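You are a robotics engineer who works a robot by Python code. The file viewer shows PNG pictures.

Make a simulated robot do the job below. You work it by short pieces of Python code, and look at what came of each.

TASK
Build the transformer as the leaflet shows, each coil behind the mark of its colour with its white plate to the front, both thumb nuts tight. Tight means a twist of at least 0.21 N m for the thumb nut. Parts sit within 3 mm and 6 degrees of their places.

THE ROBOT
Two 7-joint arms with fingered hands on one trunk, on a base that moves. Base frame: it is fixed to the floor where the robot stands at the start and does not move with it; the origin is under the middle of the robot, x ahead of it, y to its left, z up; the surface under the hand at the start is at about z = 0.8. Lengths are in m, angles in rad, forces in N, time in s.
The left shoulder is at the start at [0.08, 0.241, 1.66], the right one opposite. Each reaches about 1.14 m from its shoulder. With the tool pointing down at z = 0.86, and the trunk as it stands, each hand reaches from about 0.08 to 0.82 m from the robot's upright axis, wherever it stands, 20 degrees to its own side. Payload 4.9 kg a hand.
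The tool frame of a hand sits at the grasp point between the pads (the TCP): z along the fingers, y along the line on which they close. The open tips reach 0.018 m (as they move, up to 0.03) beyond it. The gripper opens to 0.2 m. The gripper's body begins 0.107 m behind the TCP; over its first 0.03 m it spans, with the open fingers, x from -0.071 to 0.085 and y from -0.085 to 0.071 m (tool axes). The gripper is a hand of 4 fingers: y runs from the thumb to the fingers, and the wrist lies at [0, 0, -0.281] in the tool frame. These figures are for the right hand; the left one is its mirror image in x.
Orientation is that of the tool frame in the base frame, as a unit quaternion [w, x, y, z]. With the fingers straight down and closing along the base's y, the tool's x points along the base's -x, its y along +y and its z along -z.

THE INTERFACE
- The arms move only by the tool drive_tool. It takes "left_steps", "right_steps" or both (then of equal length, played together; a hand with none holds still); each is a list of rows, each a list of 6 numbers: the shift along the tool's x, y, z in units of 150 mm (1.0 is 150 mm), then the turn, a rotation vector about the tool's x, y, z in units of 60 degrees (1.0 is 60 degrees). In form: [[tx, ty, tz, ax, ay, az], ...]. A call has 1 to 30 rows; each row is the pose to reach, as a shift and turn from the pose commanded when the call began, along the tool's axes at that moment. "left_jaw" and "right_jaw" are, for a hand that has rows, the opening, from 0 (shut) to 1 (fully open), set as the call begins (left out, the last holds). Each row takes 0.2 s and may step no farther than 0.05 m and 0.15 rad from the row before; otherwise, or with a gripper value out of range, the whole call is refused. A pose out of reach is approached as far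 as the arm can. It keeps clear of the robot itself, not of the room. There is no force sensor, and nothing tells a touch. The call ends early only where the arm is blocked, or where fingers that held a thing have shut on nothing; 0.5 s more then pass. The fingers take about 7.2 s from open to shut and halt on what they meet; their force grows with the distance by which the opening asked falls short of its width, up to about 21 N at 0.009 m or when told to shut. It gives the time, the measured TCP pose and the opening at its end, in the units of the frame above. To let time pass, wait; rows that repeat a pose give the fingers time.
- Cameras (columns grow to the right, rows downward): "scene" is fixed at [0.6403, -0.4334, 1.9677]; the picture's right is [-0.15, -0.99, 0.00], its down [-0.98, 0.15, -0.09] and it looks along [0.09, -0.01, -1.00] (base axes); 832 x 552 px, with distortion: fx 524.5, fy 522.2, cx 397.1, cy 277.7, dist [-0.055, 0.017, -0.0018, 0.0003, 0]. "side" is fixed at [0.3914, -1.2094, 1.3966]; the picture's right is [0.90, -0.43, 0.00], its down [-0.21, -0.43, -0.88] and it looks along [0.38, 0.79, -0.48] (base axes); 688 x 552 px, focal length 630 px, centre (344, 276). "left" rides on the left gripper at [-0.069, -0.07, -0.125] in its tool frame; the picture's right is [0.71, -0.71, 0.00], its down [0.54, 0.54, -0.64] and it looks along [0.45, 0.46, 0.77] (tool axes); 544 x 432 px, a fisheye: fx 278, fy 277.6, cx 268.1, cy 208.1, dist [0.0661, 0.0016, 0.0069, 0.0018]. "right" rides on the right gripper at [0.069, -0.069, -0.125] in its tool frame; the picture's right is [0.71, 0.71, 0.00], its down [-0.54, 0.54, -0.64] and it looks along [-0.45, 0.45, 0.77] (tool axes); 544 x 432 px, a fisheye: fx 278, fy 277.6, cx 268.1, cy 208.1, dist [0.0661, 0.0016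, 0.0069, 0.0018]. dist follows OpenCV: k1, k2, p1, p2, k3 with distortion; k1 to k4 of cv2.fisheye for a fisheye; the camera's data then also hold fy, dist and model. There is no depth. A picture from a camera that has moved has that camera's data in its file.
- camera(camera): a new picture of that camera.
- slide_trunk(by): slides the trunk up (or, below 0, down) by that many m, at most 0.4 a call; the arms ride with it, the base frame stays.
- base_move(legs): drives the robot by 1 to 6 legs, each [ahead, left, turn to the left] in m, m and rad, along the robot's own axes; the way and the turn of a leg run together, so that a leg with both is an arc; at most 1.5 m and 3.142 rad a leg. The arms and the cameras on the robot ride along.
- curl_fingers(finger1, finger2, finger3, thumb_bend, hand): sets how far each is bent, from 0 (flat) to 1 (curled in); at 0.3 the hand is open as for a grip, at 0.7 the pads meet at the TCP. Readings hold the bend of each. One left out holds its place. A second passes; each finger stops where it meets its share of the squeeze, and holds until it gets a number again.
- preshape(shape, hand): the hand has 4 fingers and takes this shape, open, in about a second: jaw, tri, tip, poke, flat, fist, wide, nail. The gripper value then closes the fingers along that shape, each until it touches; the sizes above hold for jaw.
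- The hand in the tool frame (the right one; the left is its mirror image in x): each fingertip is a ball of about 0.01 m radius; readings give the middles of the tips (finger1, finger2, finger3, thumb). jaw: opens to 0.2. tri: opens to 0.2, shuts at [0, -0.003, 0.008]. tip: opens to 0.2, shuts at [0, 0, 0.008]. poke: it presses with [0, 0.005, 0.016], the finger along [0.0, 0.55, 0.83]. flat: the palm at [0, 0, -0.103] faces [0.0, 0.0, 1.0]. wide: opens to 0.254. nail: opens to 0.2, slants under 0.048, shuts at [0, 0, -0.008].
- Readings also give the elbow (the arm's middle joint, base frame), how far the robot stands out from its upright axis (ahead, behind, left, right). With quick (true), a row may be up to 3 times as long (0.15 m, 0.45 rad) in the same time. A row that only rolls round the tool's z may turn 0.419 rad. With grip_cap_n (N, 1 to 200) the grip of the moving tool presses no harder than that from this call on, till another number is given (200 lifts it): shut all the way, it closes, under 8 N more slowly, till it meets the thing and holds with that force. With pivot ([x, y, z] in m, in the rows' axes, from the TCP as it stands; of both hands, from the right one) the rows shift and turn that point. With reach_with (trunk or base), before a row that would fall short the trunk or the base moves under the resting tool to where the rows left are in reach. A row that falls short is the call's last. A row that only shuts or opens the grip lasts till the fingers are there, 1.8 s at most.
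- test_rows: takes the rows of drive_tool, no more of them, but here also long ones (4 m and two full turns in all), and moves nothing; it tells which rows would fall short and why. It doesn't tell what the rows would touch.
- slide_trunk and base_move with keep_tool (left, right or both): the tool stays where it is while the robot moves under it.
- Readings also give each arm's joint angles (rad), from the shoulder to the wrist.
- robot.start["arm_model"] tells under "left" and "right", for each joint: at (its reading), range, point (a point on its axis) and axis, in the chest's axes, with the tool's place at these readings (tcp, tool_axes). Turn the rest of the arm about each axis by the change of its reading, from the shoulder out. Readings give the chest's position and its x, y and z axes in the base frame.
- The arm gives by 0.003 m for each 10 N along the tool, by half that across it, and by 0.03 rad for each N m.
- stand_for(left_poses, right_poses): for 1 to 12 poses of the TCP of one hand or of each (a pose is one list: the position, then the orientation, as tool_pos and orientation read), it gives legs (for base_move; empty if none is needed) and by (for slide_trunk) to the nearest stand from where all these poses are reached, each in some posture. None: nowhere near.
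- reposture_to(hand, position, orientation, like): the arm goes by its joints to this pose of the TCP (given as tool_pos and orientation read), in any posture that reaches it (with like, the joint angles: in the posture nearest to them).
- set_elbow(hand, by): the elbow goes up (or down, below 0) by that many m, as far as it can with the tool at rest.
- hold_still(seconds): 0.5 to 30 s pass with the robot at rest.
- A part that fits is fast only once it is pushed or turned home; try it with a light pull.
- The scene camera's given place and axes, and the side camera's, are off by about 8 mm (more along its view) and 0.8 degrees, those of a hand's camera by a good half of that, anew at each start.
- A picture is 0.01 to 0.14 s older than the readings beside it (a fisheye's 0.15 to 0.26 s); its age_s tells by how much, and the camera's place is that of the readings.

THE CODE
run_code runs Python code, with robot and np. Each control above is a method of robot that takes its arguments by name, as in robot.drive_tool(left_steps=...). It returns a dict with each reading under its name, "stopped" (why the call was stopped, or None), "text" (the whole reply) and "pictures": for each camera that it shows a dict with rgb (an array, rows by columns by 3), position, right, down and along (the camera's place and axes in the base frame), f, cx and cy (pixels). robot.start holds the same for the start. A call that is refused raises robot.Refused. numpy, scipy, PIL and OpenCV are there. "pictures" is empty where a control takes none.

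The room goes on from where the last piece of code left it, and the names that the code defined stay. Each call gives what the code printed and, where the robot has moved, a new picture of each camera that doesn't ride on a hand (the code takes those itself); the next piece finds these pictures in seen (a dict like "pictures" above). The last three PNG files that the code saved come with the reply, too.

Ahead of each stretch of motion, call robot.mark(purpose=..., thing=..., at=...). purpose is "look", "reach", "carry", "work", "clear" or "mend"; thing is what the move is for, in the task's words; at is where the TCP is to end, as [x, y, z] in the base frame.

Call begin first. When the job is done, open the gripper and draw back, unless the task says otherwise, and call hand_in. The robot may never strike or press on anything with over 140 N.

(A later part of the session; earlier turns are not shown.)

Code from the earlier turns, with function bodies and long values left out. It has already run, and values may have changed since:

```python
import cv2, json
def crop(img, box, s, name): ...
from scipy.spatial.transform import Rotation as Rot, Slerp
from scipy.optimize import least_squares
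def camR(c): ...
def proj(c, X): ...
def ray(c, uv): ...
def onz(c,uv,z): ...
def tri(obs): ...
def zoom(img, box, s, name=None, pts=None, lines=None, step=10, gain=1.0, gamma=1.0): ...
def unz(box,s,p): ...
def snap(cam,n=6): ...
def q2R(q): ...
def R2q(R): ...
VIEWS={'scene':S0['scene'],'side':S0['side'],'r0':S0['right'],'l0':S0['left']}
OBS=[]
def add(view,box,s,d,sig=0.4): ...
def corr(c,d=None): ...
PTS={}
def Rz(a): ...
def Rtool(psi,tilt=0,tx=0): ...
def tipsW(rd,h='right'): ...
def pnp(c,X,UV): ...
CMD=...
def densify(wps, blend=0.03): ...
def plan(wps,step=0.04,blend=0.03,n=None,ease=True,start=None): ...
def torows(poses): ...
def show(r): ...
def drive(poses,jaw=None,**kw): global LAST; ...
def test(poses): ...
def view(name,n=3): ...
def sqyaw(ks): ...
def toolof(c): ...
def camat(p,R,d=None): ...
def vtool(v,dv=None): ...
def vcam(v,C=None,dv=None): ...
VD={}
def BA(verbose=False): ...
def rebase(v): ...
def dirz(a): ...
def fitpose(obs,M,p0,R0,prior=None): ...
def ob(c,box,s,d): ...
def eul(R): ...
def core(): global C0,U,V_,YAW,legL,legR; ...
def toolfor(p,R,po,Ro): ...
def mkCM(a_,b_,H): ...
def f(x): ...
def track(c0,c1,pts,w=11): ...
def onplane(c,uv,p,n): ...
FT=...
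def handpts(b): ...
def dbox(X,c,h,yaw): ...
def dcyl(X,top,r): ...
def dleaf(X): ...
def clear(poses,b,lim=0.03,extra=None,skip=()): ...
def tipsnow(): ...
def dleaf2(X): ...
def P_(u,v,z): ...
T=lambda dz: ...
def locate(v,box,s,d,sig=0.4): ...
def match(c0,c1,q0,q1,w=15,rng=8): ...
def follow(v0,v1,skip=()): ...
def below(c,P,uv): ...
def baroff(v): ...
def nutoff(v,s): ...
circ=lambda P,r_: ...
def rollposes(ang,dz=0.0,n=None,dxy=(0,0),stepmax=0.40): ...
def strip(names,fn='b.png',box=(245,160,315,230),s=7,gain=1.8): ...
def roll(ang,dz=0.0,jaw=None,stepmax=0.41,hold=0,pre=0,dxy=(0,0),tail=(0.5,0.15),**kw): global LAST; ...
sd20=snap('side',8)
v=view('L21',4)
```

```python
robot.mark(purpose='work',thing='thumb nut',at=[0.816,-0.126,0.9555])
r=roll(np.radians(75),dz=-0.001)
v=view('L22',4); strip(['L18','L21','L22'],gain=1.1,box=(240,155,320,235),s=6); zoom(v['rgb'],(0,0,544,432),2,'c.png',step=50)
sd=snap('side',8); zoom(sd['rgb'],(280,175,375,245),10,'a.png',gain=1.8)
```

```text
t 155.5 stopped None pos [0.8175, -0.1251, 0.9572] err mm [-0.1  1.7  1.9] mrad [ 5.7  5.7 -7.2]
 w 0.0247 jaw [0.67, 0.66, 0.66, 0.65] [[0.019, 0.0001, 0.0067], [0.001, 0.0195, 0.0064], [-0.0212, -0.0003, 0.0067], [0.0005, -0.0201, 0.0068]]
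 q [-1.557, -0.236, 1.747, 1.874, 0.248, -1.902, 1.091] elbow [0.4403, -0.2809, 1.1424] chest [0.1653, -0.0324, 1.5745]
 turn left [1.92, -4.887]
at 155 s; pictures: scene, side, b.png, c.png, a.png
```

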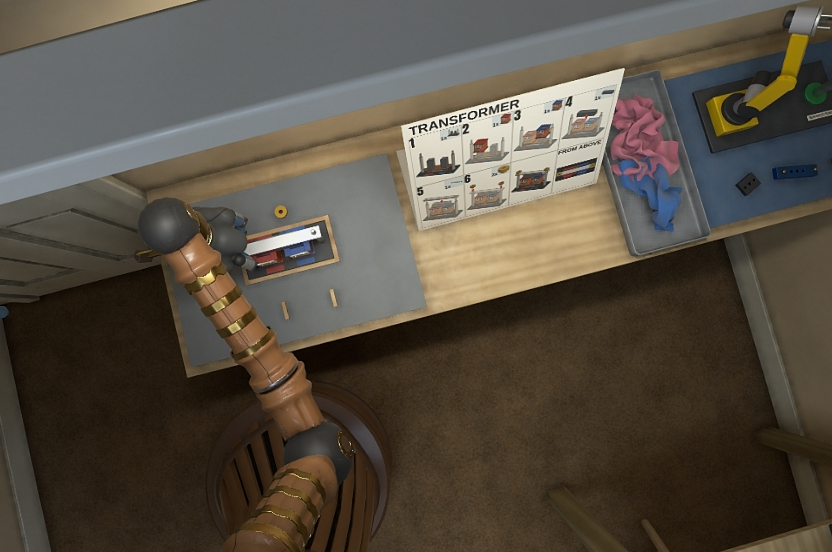

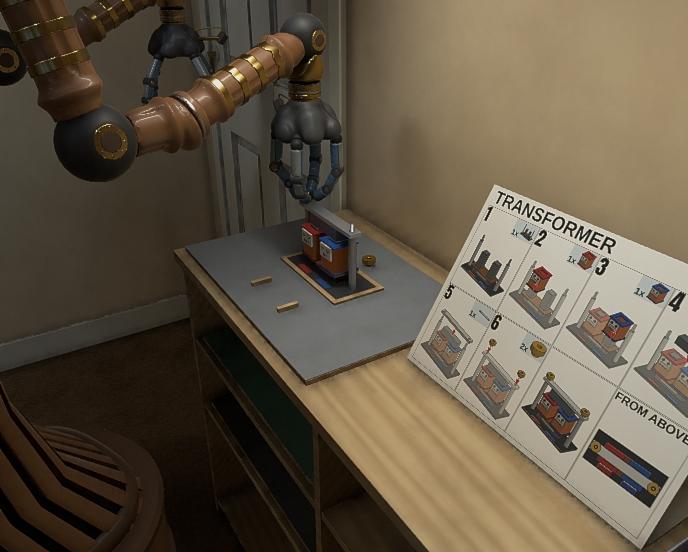

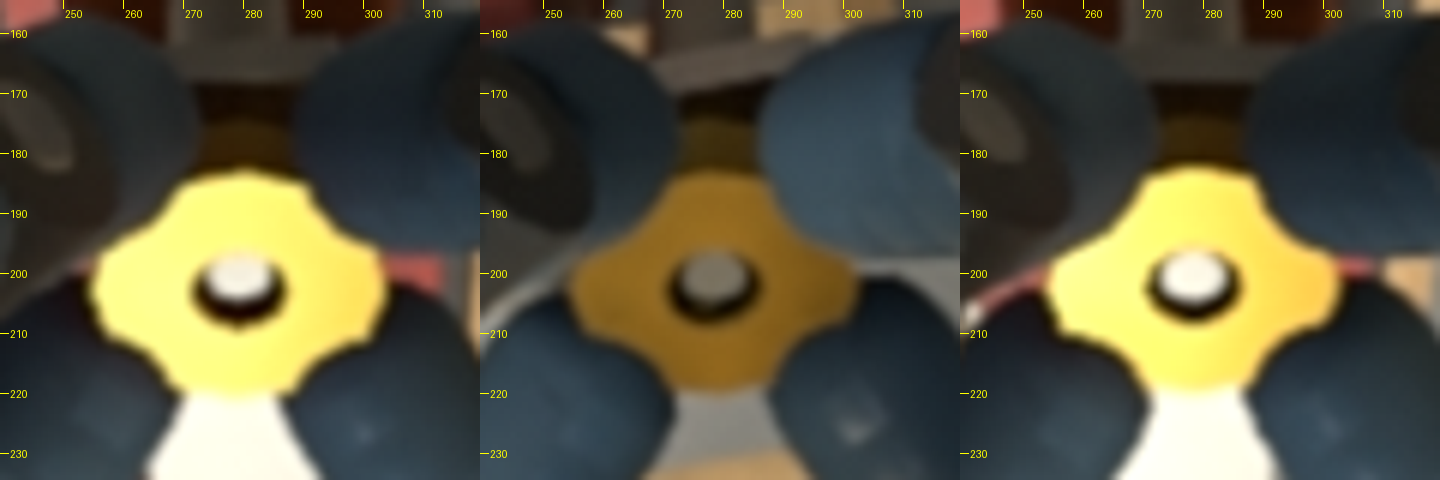

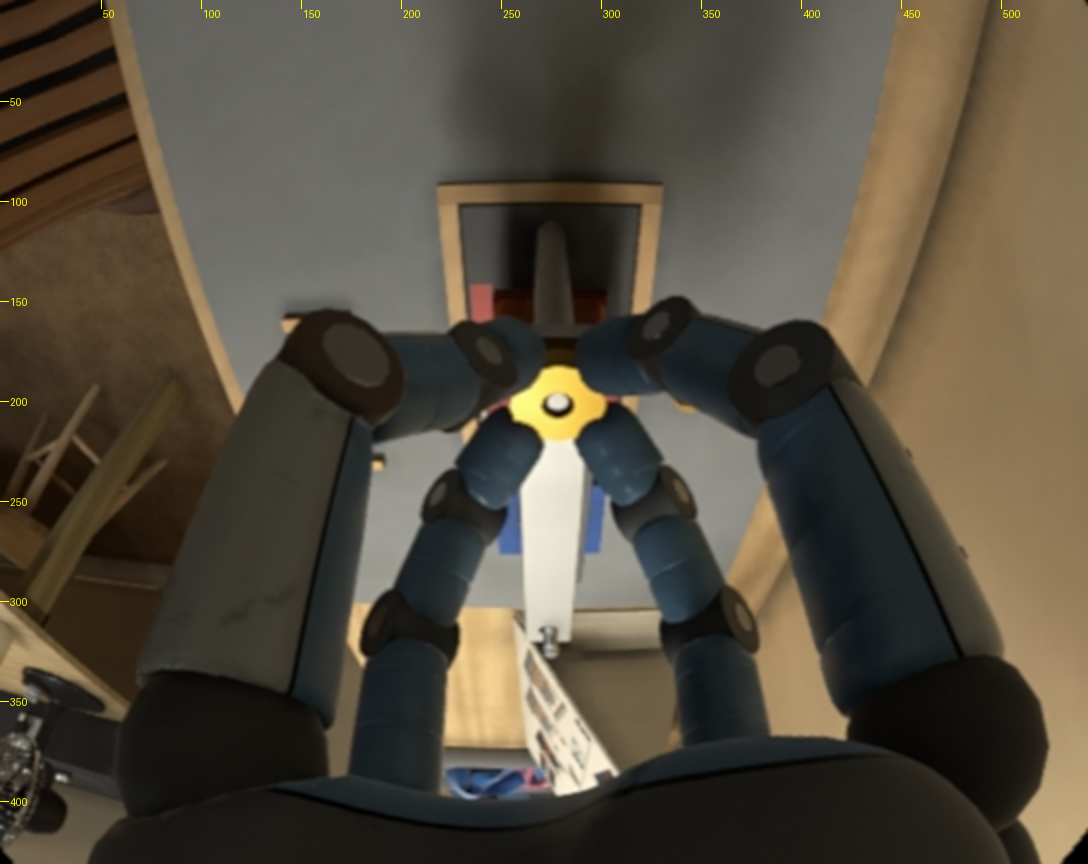

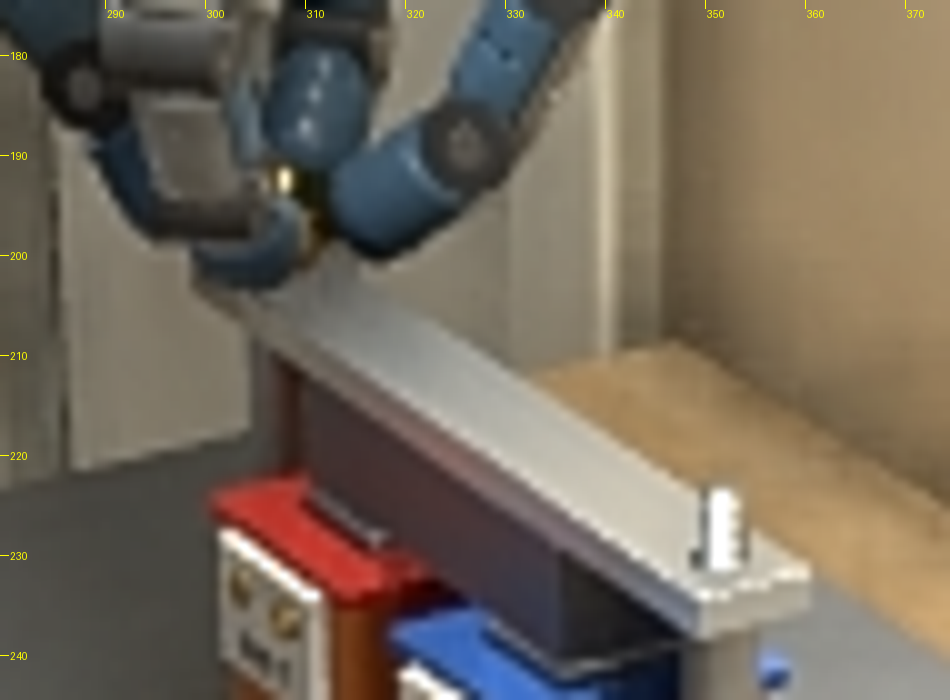

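```python
robot.mark(purpose='work',thing='thumb nut',at=[0.816,-0.126,0.955])
r=roll(np.radians(90),dz=-0.0004)
v=view('L23',4); strip(['L19','L22','L23'],gain=1.3,box=(240,155,320,235),s=6); zoom(v['rgb'],(0,0,544,432),2,'c.png',step=50)
sd=snap('side',8); zoom(sd['rgb'],(280,175,375,245),10,'a.png',gain=1.8)
```

```text
t 157.2 stopped None pos [0.8161, -0.1267, 0.957] err mm [-1.5  0.1  2.1] mrad [ 3.2  3.  -2.4]
 w 0.0245 jaw [0.67, 0.67, 0.66, 0.65] [[0.018, -0.0044, 0.0071], [0.0055, 0.0193, 0.0076], [-0.021, 0.0049, 0.0069], [0.0005, -0.0201, 0.0068]]
 q [-1.628, -0.168, 1.873, 1.876, 0.169, -1.918, 2.581] elbow [0.4294, -0.2541, 1.134] chest [0.1657, -0.033, 1.5744]
 turn left [0.349, -6.283]
at 157 s; pictures: scene, side, b.png, c.png, a.png
```

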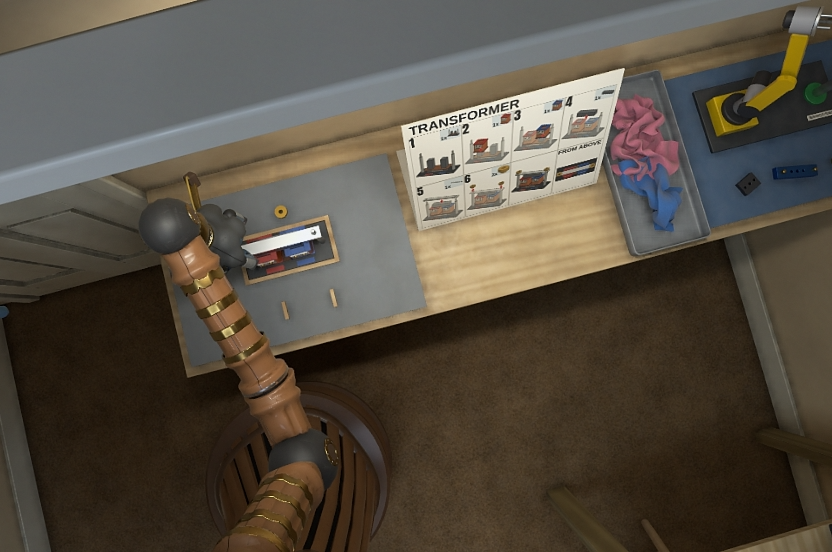

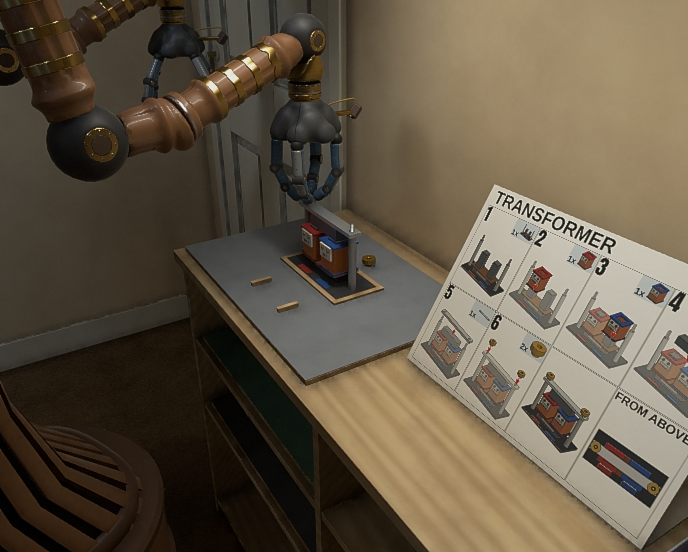

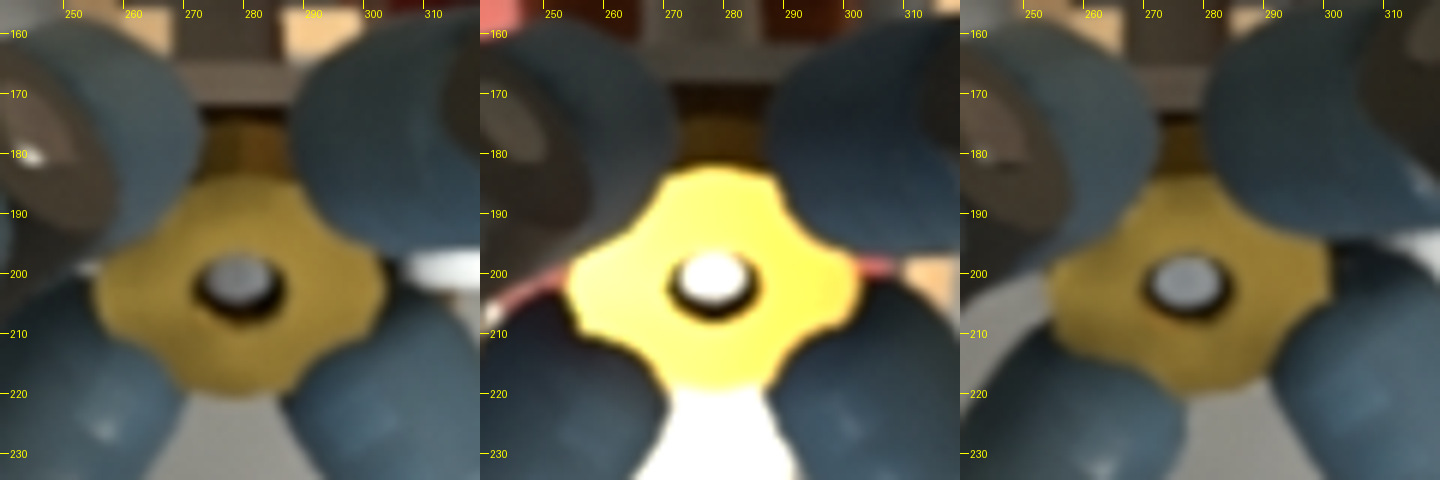

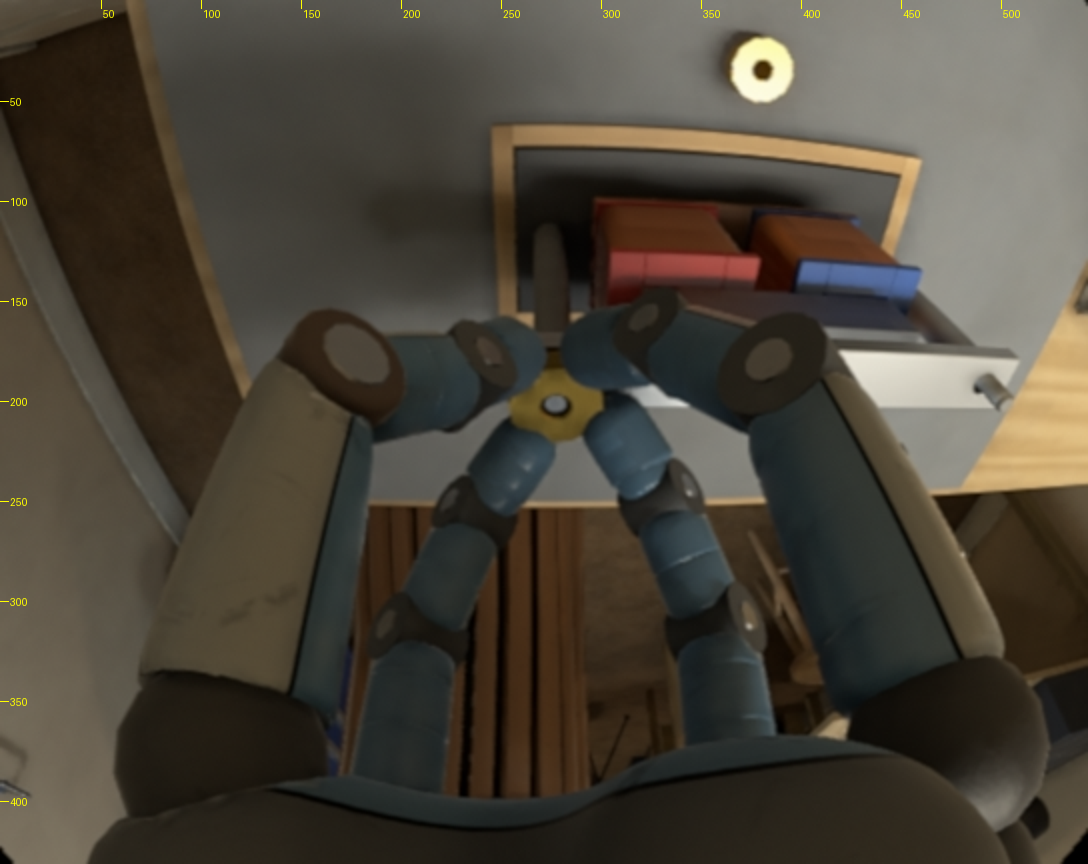

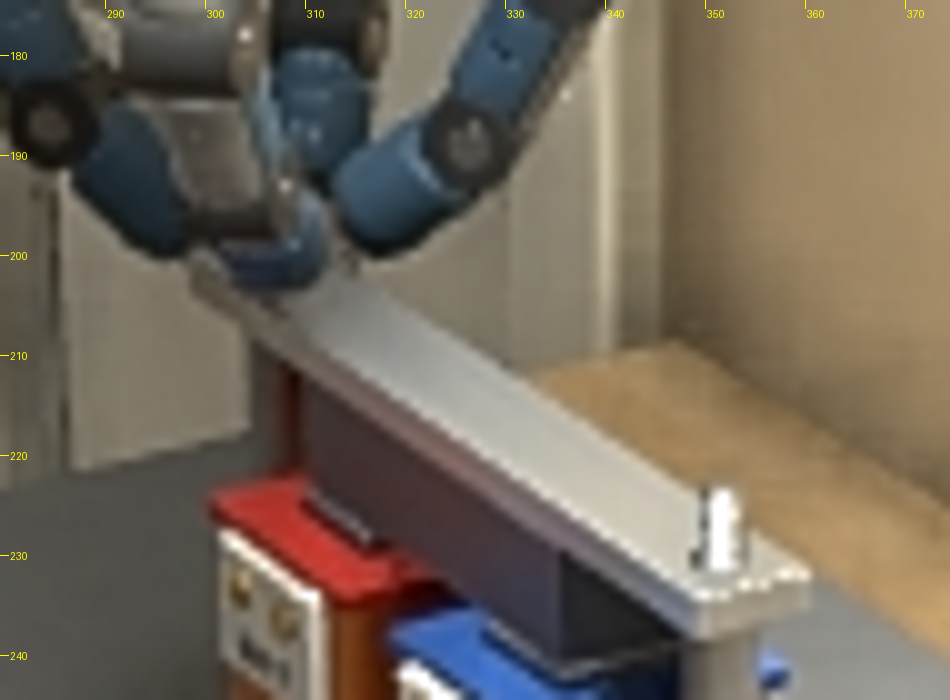

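```python
for k in ['L19','L23']:
    c=vcam(k); names=[n for n in PTS]; uv=proj(c,np.array([PTS[n] for n in names]))
    if k=='L19': print({n:p.round(1).tolist() for n,p in zip(names,uv)})
    zoom(VIEWS[k]['rgb'],(220,10,530,230),4,k+'.png',pts=uv,step=20)
```

```text
{'foBL': [247.0, 62.0], 'foBR': [461.0, 78.7], 'foFR': [432.8, 167.4], 'foFL': [251.2, 163.0], 'fiBR': [450.8, 86.8], 'fiFR': [428.3, 160.0], 'fiFL': [259.9, 154.9], 'lLBL': [325.2, 143.6], 'lLBR': [361.5, 144.8], 'lLFR': [354.8, 176.3], 'lLFL': [320.6, 175.6], 'lRBL': [415.0, 148.3], 'lRBR': [444.4, 149.7], 'lRFR': [433.2, 178.3], 'lRFL': [405.7, 177.4], 'pFL': [295.1, 151.8], 'pFR': [415.0, 156.1], 'sL': [278.6, 198.7], 'sR': [502.3, 201.2], 'shL': [278.1, 177.9], 'shR': [486.1, 183.1], 'n1': [382.2, 34.6], 'n2': [474.6, 14.7], 'mr': [319.1, 148.5], 'mb': [381.4, 150.8], 'bS': [536.0, 155.4], 'bE': [571.8, 137.2], 'bN': [576.0, 94.5], 'bW': [538.3, 112.4], 'biS': [545.7, 141.9], 'biE': [565.1, 132.0], 'biN': [567.1, 109.3], 'biW': [546.9, 118.8], 'bbS': [506.1, 131.9], 'bbE': [539.1, 116.7], 'yN': [462.4, 184.9], 'yE': [480.5, 225.3], 'yS': [464.6, 235.4], 'yW': [444.0, 197.4], 'matBR': [587.9, 16.0], 'leaf': [537.5, 156.0], 'matFR': [479.9, 243.5], 'ybE': [472.7, 214.5], 'ybS': [457.1, 224.1], 'rN': [220.0, 237.2], 'rE': [244.3, 265.2], 'matFL': [149.8, 247.2], 'tabFL': [144.3, 250.1], 'hL': [291.5, 222.0], 'hR': [414.1, 221.3], 'cFR': [419.2, 227.8], 'cBR': [425.2, 214.5], 'cFL': [280.6, 229.1], 'rS': [208.1, 276.3], 'rW': [181.4, 250.9], 'riN': [216.4, 247.5], 'riE': [230.0, 262.2], 'riS': [210.6, 268.2], 'riW': [196.5, 254.4], 'cBL': [281.2, 214.8], 'r0f1': [491.8, 412.4], 'r0th': [591.3, 370.6], 'r0f3': [628.1, 344.0], 'r0f2': [490.4, 406.5], 'l0th': [90.6, 492.8], 'l0f1': [-165.3, 409.1], 'l0f2':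 [-109.0, 403.5], 'l0f3': [40.2, 459.9], 'pBL': [298.0, 100.0], 'lLbFR': [339.4, 141.0], 'lLbFL': [311.0, 139.8], 'matBL': [69.4, -31.6], 'r2f1': [266.4, 337.4], 'r2th': [249.4, 288.4], 'r2f2': [167.0, 309.5], 'r2f3': [78.5, 270.2], 'fiBL': [258.2, 72.2], 'qFL': [301.4, 186.8], 'qFR': [365.8, 187.4], 'qBR': [379.9, 126.9], 'qBL': [305.4, 123.1], 'wFL': [385.3, 188.4], 'wFR': [439.4, 189.2], 'wBR': [460.8, 133.6], 'wBL': [400.2, 128.3]}
at 157 s; pictures: L19.png, L23.png
```

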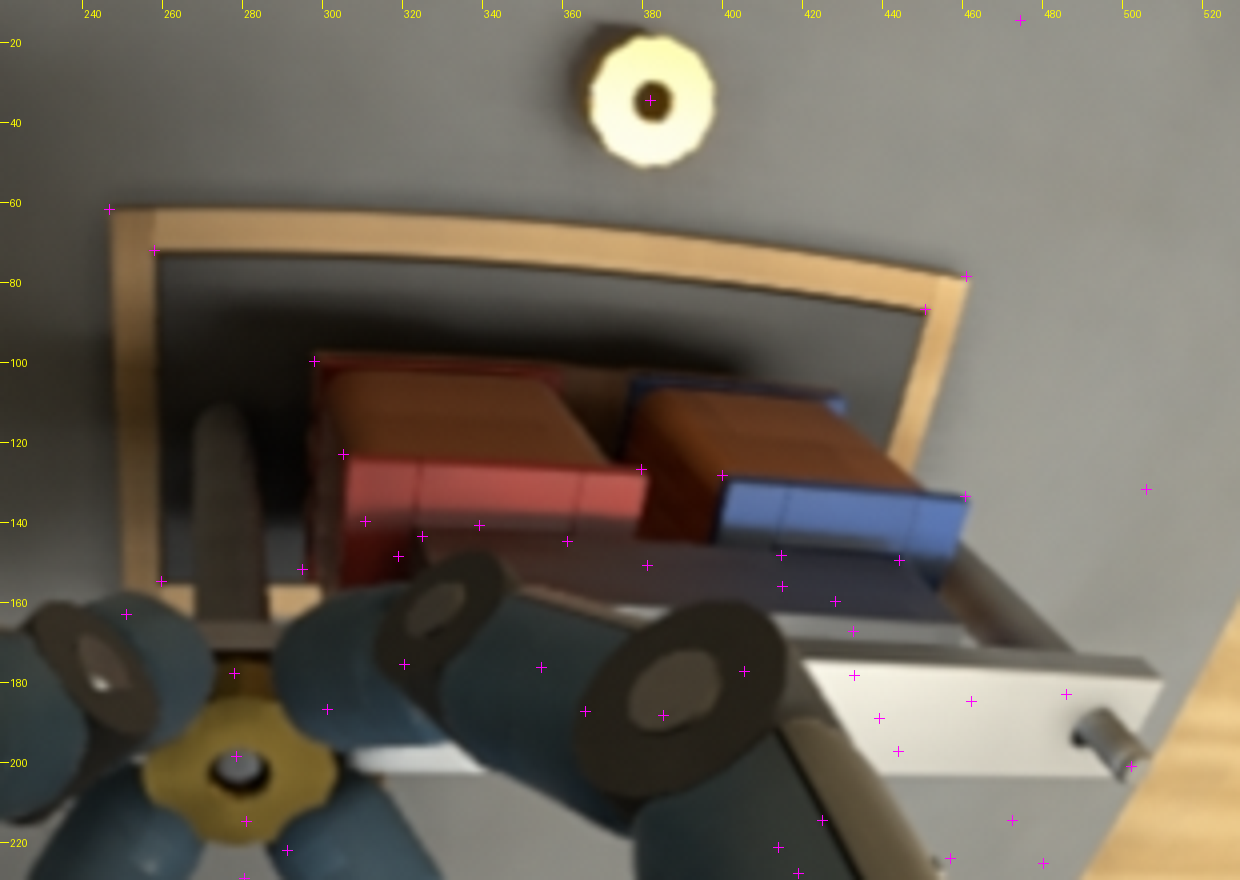

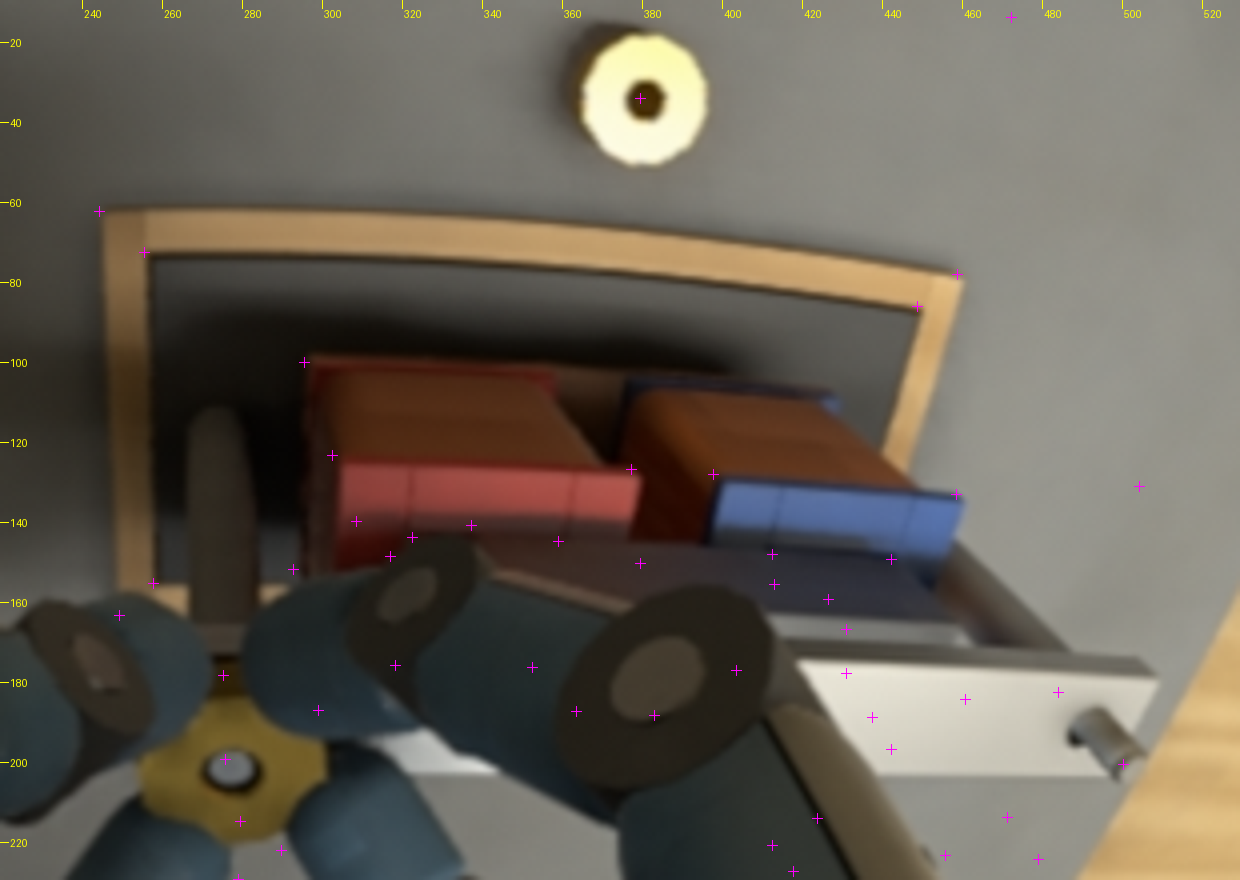

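```python
bx=(220,10)
locate('L19',bx,4,{'foBL':(110,210),'fiBL':(156,251),'foBR':(970,279),'fiBR':(928,312),'n1':(653,101),'qBL':(347,458),'qBR':(648,472),'wBL':(728,478),'wBR':(970,497),'sR':(1134,768),'sL':(238,764)})
def relpose(v0,v1,extra=()):
    L=[(PTS[k],uv) for vv,k,uv,_ in OBS if vv==v0 and k in PTS]
    c0=vcam(v0)
    L=[(onz(c0,uv,X[2]),uv) for X,uv in L]+[(onz(c0,np.array(uv,float),z),np.array(uv,float)) for uv,z in extra]
    X=[];Q=[]
    for P,uv in L:
        q,mx=match(VIEWS[v0],VIEWS[v1],uv,uv,w=17,rng=10)
        if mx>0.9: X.append(P);Q.append(q)
    X=np.array(X).reshape(-1,3);Q=np.array(Q); p0,R0=vtool(v0)
    f=lambda x:(proj(camat(p0+x[:3],Rot.from_rotvec(x[3:]).as_matrix()@R0),X)-Q).ravel()
    s_=least_squares(f,np.zeros(6),x_scale=.001); J=s_.jac; sg=np.sqrt((s_.fun**2).sum()/(len(s_.fun)-6))
    print(v0,v1,len(X),'d',(s_.x*1000).round(1),'+-',(np.sqrt(np.diag(np.linalg.inv(J.T@J)))*sg*1000).round(1),'rms',round(sg,2))
    return s_.x
ex=[((480,243),0.81),((510,179),0.935)]
for k in ['L12','L23']: relpose('L19',k,ex)
zoom(VIEWS['L23']['rgb'],(245,165,315,230),14,'a.png',gain=1.8)
```

```text
L19 dv [-0.   0.5 -1.3 -1.7  0.4  0.1] res [[0.2, 0.2], [-0.1, 0.2], [-0.2, -0.3], [0.0, -0.5], [0.2, -0.1], [-0.1, -0.2], [-0.6, 0.1], [-0.2, -0.0], [-0.2, 0.5], [0.5, 0.6], [0.5, -0.4]]
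L19 L12 13 d [ 0.1 -0.2  0.5 -1.4  4.   0.7] +- [0.1 0.1 0.2 0.8 1.  0.6] rms 0.21
L19 L23 13 d [ 0.3 -1.1 -0.5 -3.7 -0.4 -1.8] +- [0.1 0.1 0.1 0.6 0.8 0.5] rms 0.16
at 157 s; pictures: a.png
```

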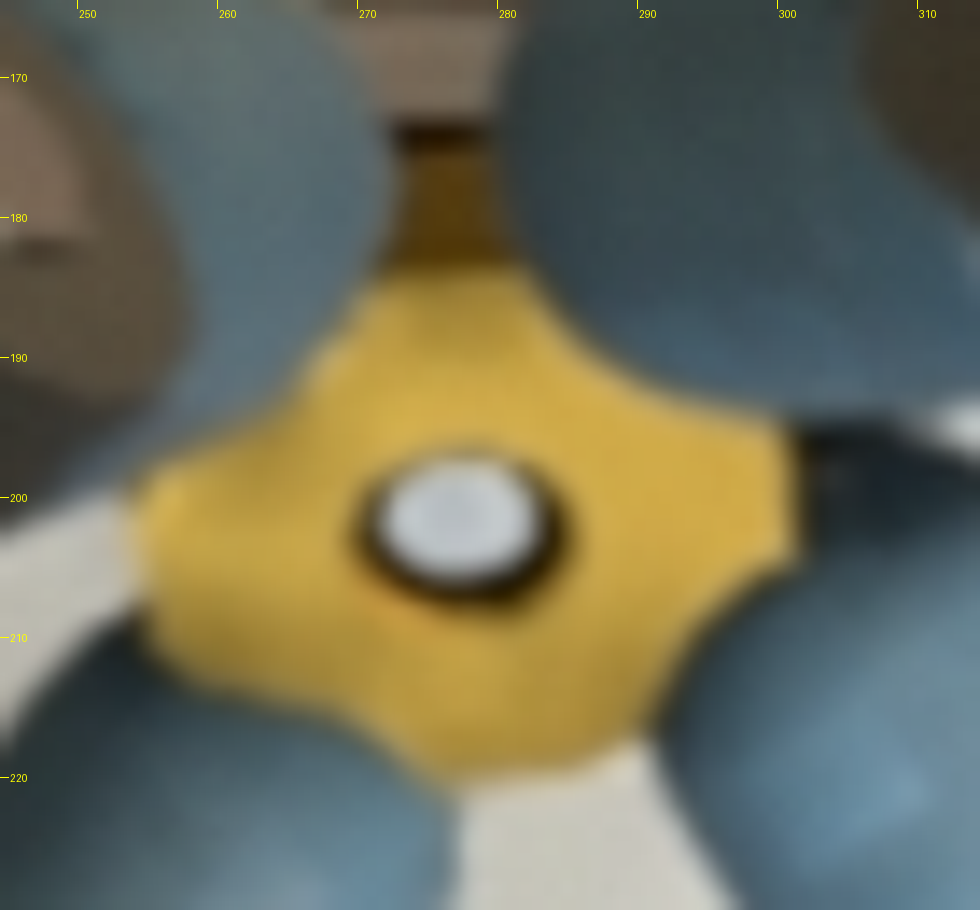

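```python
robot.mark(purpose='work',thing='thumb nut',at=[0.816,-0.126,0.955])
r=roll(np.radians(17),stepmax=0.15)
v=view('L24',4); strip(['L23','L24'],gain=1.6,box=(240,155,320,235),s=9)
```

```text
t 158.5 stopped None pos [0.8151, -0.1282, 0.9571] err mm [-2.5 -1.4  2.2] mrad [ 3.   7.6 10.2]
 w 0.0248 jaw [0.7, 0.68, 0.66, 0.65] [[0.0137, 0.0116, 0.0038], [-0.0059, 0.0171, 0.0062], [-0.0202, 0.0033, 0.0066], [0.0004, -0.0235, 0.0077]]
 q [-1.665, -0.152, 1.925, 1.876, 0.152, -1.927, 2.843] elbow [0.4281, -0.2482, 1.135] chest [0.1628, -0.0322, 1.5748]
 turn left [0.175, -6.283]
at 158 s; pictures: scene, side, b.png
```

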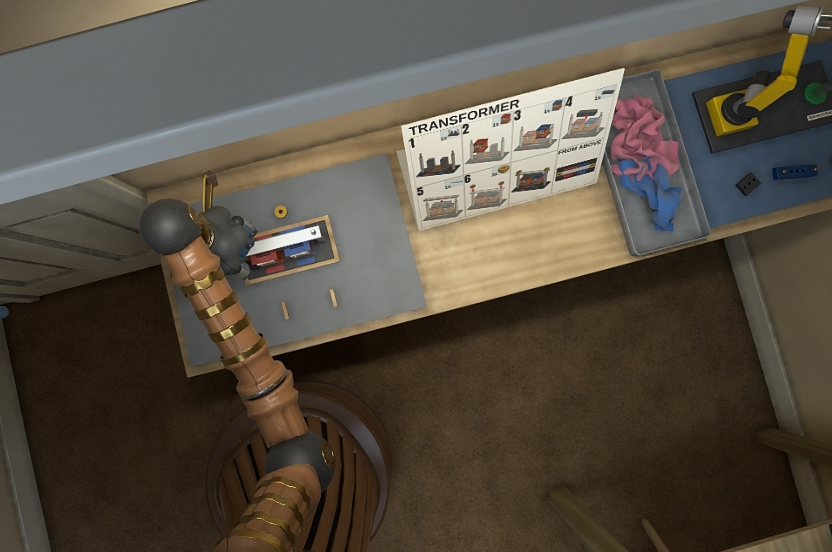

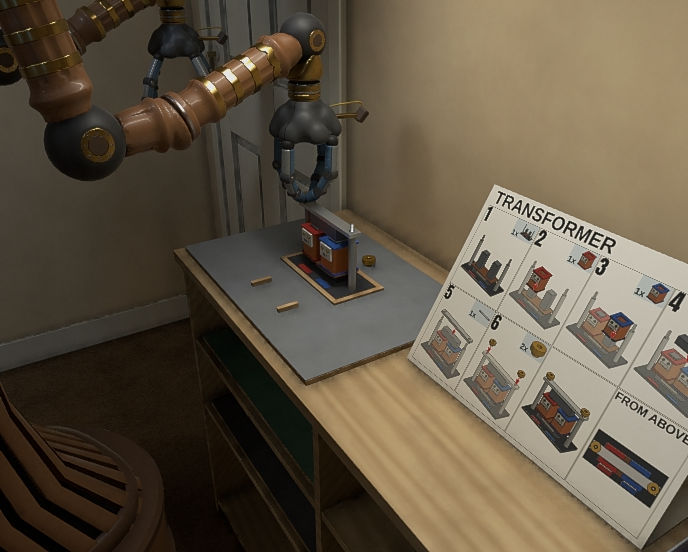

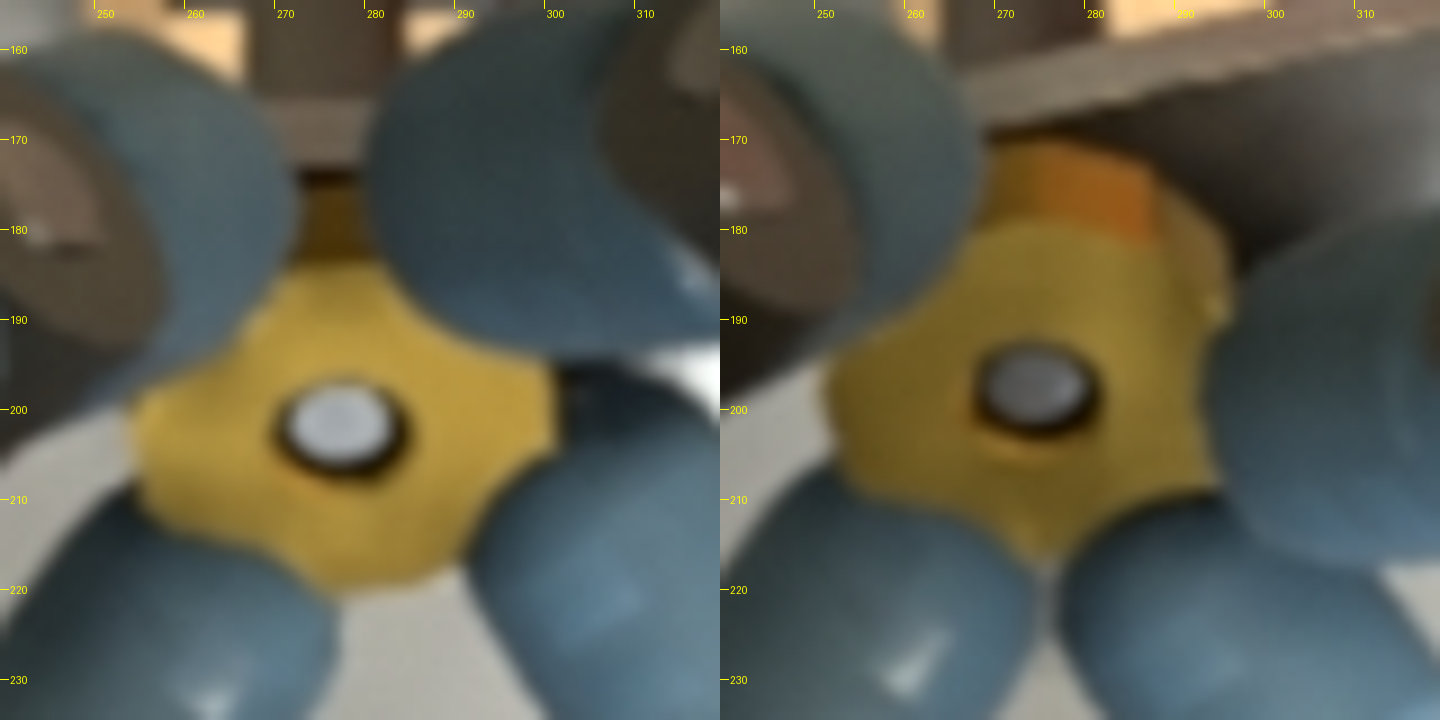

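```python
keys=['foBL','fiBL','foBR','fiBR','n1','qBL','qBR','wBL','wBR','sR','sL','matFR']
def warpmatch(v0,v1,P,w=17,rng=7,c1=None):
    # template of v0 round P, warped into v1 through the level plane at P
    c0=vcam(v0); c1=c1 or vcam(v1); q1=proj(c1,P)[0]
    if not(w/2<q1[0]<544-w/2 and w/2<q1[1]<432-w/2): return q1,0
    g=np.array([[0,0,0],[.003,0,0],[0,.003,0]])+P
    A=cv2.getAffineTransform((proj(c1,g)-q1+(w-1)/2).astype(np.float32),proj(c0,g).astype(np.float32))
    T=cv2.warpAffine(VIEWS[v0]['rgb'].astype(np.float32),A,(w,w),flags=cv2.INTER_CUBIC|cv2.WARP_INVERSE_MAP)
    S=cv2.getRectSubPix(VIEWS[v1]['rgb'].astype(np.float32),(w+2*rng,w+2*rng),tuple(map(float,q1)))
    T=cv2.resize(T,None,fx=8,fy=8,interpolation=cv2.INTER_CUBIC); S=cv2.resize(S,None,fx=8,fy=8,interpolation=cv2.INTER_CUBIC)
    m=cv2.matchTemplate(S,T,cv2.TM_CCOEFF_NORMED); _,mx,_,l=cv2.minMaxLoc(m); return q1+np.array(l)/8-rng,mx
def relpose2(v0,v1,Ps,thr=0.88):
    X=[];Q=[]
    for P in Ps:
        q,mx=warpmatch(v0,v1,P)
        if mx>thr: X.append(P);Q.append(q)
    X=np.array(X);Q=np.array(Q)
    f=lambda x:(proj(vcam(v1,None,x),X)-Q).ravel()
    s_=least_squares(f,np.zeros(6),x_scale=.001,loss='soft_l1',f_scale=.3); VD[v1]=s_.x
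    p,R=vtool(v1); pc,Rc=VIEWS[v1]['cmd']
    print(v1,len(X),'rms',round(float(np.sqrt((s_.fun**2).mean())),2),'TCP',p.round(4),'vs cmd mm',((p-pc)*1000).round(1),'mrad',(Rot.from_matrix(R@Rc.T).as_rotvec()*1000).round(1),'stud top in tool',(R.T@(PTS['sL']-p)*1000).round(1))
c19=vcam('L19')
P19=[PTS[k] for k in keys]+[onz(c19,np.array([510,179.]),0.935).ravel(),onz(c19,np.array([298.5,98.]),0.84).ravel()]
for k in ['L19','L12','L15','L9','L23','L24']: relpose2('L19',k,P19)
zoom(VIEWS['L24']['rgb'],(0,0,544,432),2,'c.png',step=50)
print(FT)
```

```text
L19 14 rms 0.03 TCP [ 0.8164 -0.1261  0.9564] vs cmd mm [-1.2  0.6  0. ] mrad [ 3.9  2.6 -1. ] stud top in tool [-0.4  0.4  8. ]
L12 14 rms 0.2 TCP [ 0.8164 -0.1263  0.957 ] vs cmd mm [-1.2  0.5 -0.2] mrad [2.6 6.3 0.4] stud top in tool [-0.4  0.3  8.6]
L15 14 rms 1.38 TCP [ 0.8173 -0.1256  0.9573] vs cmd mm [-0.3  1.1  0.2] mrad [-1.1  8.2 36.2] stud top in tool [-0.8  1.3  8.9]
L9 11 rms 0.16 TCP [ 0.8155 -0.1264  0.9582] vs cmd mm [-2.1  0.4  0.8] mrad [ 2.6 -2.1 14.9] stud top in tool [ 0.  -0.3  9.8]
L23 14 rms 0.16 TCP [ 0.8168 -0.1272  0.9561] vs cmd mm [-0.8 -0.4  1.2] mrad [ 0.5  2.2 -3.2] stud top in tool [-1.4 -0.2  7.6]
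L24 11 rms 0.19 TCP [ 0.814  -0.1288  0.9571] vs cmd mm [-3.6 -2.1  2.2] mrad [1.9 5.6 9. ] stud top in tool [-1.1 -3.   8.7]
[[ 0.     0.104 -0.062  0.13  -0.032  0.146 -0.013]
 [ 0.15   0.099 -0.059  0.121 -0.025  0.132 -0.002]
 [ 0.3    0.093 -0.056  0.106 -0.017  0.11   0.008]
 [ 0.41   0.083 -0.05   0.086 -0.01   0.081  0.015]
 [ 0.53   0.076 -0.052  0.065 -0.014  0.052  0.01 ]
 [ 0.6    0.072 -0.05   0.05  -0.015  0.035  0.008]
 [ 0.7    0.058 -0.042  0.03  -0.01   0.01   0.008]]
at 158 s; pictures: c.png
```

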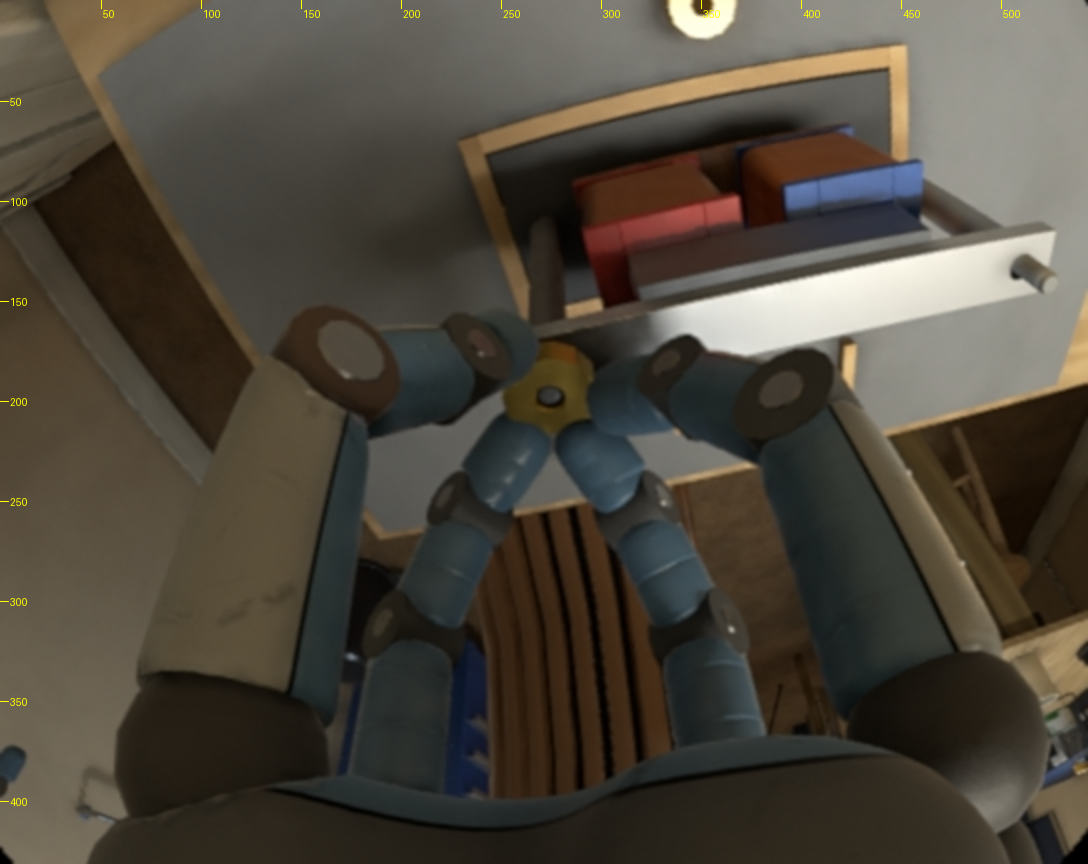

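```python
robot.mark(purpose='work',thing='thumb nut',at=[0.816,-0.126,0.955])
r=robot.hold_still(seconds=0.8); LAST=r; show(r)
v=view('L25',4); strip(['L24','L25'],gain=1.6,box=(240,155,320,235),s=9); relpose2('L19','L25',P19)
```

```text
t 159.3 stopped None pos [0.8158, -0.1267, 0.9572] err mm [-1.8  0.1  2.3] mrad [0.3 6.7 8.4]
 w 0.0233 jaw [0.7, 0.67, 0.71, 0.65] [[0.0129, 0.0125, 0.0031], [-0.0039, 0.0187, 0.0074], [-0.0135, -0.0169, 0.0021], [0.0002, -0.0219, 0.0072]]
 q [-1.672, -0.157, 1.927, 1.876, 0.157, -1.927, 2.852] elbow [0.4292, -0.2479, 1.1345] chest [0.1655, -0.0313, 1.5737]
L25 11 rms 0.2 TCP [ 0.8143 -0.1279  0.9575] vs cmd mm [-3.4 -1.1  2.6] mrad [1.4 5.2 8.9] stud top in tool [-0.5 -2.3  9. ]
at 159 s; pictures: scene, side, b.png
```

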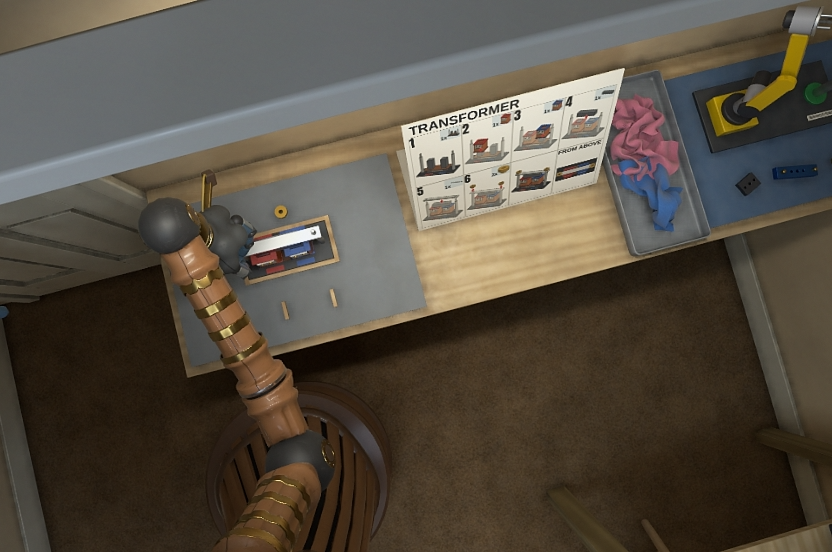

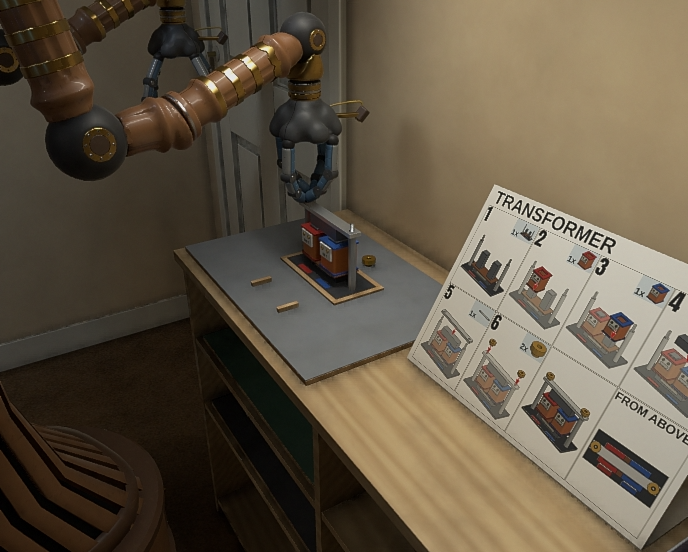

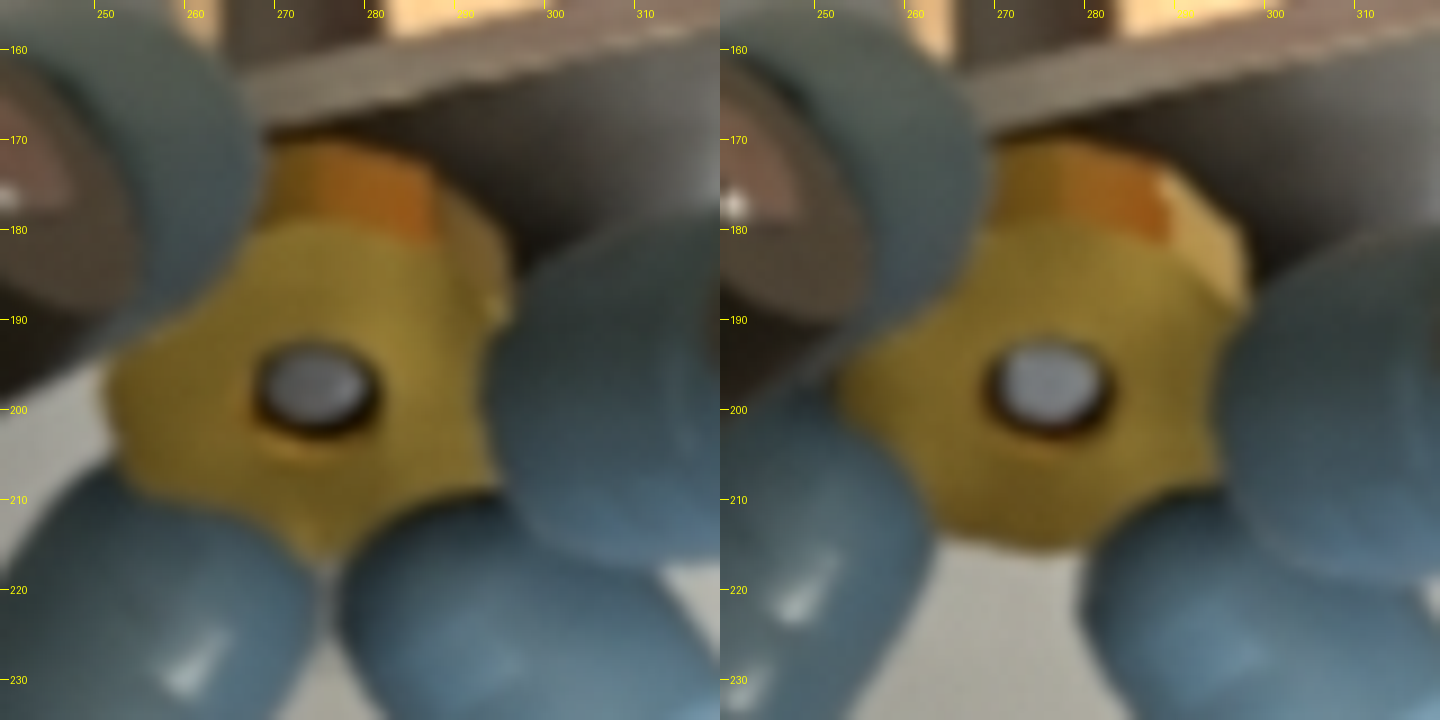

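```python
robot.mark(purpose='clear',thing='thumb nut',at=[0.816,-0.126,0.955])
r=drive([tuple(CMD)],jaw=0.2)
v=view('L26',4); strip(['L25','L26'],gain=1.6,box=(240,155,320,235),s=9); relpose2('L19','L26',P19)
```

```text
t 161.4 stopped None pos [0.8168, -0.1266, 0.9555] err mm [-0.8  0.2  0.6] mrad [5.7 8.4 5.7]
 w 0.0396 jaw [0.62, 0.62, 0.62, 0.62] [[0.0298, -0.0008, 0.008], [0.0007, 0.0297, 0.0077], [-0.0284, -0.0007, 0.0087], [-0.0004, -0.0299, 0.0075]]
 q [-1.669, -0.152, 1.925, 1.874, 0.154, -1.922, 2.85] elbow [0.4272, -0.247, 1.133] chest [0.166, -0.0313, 1.5737]
L26 12 rms 0.3 TCP [ 0.8157 -0.1268  0.9568] vs cmd mm [-1.9 -0.1  1.9] mrad [4.4 4.3 5.9] stud top in tool [-0.4 -0.5  8.3]
at 161 s; pictures: scene, side, b.png
```

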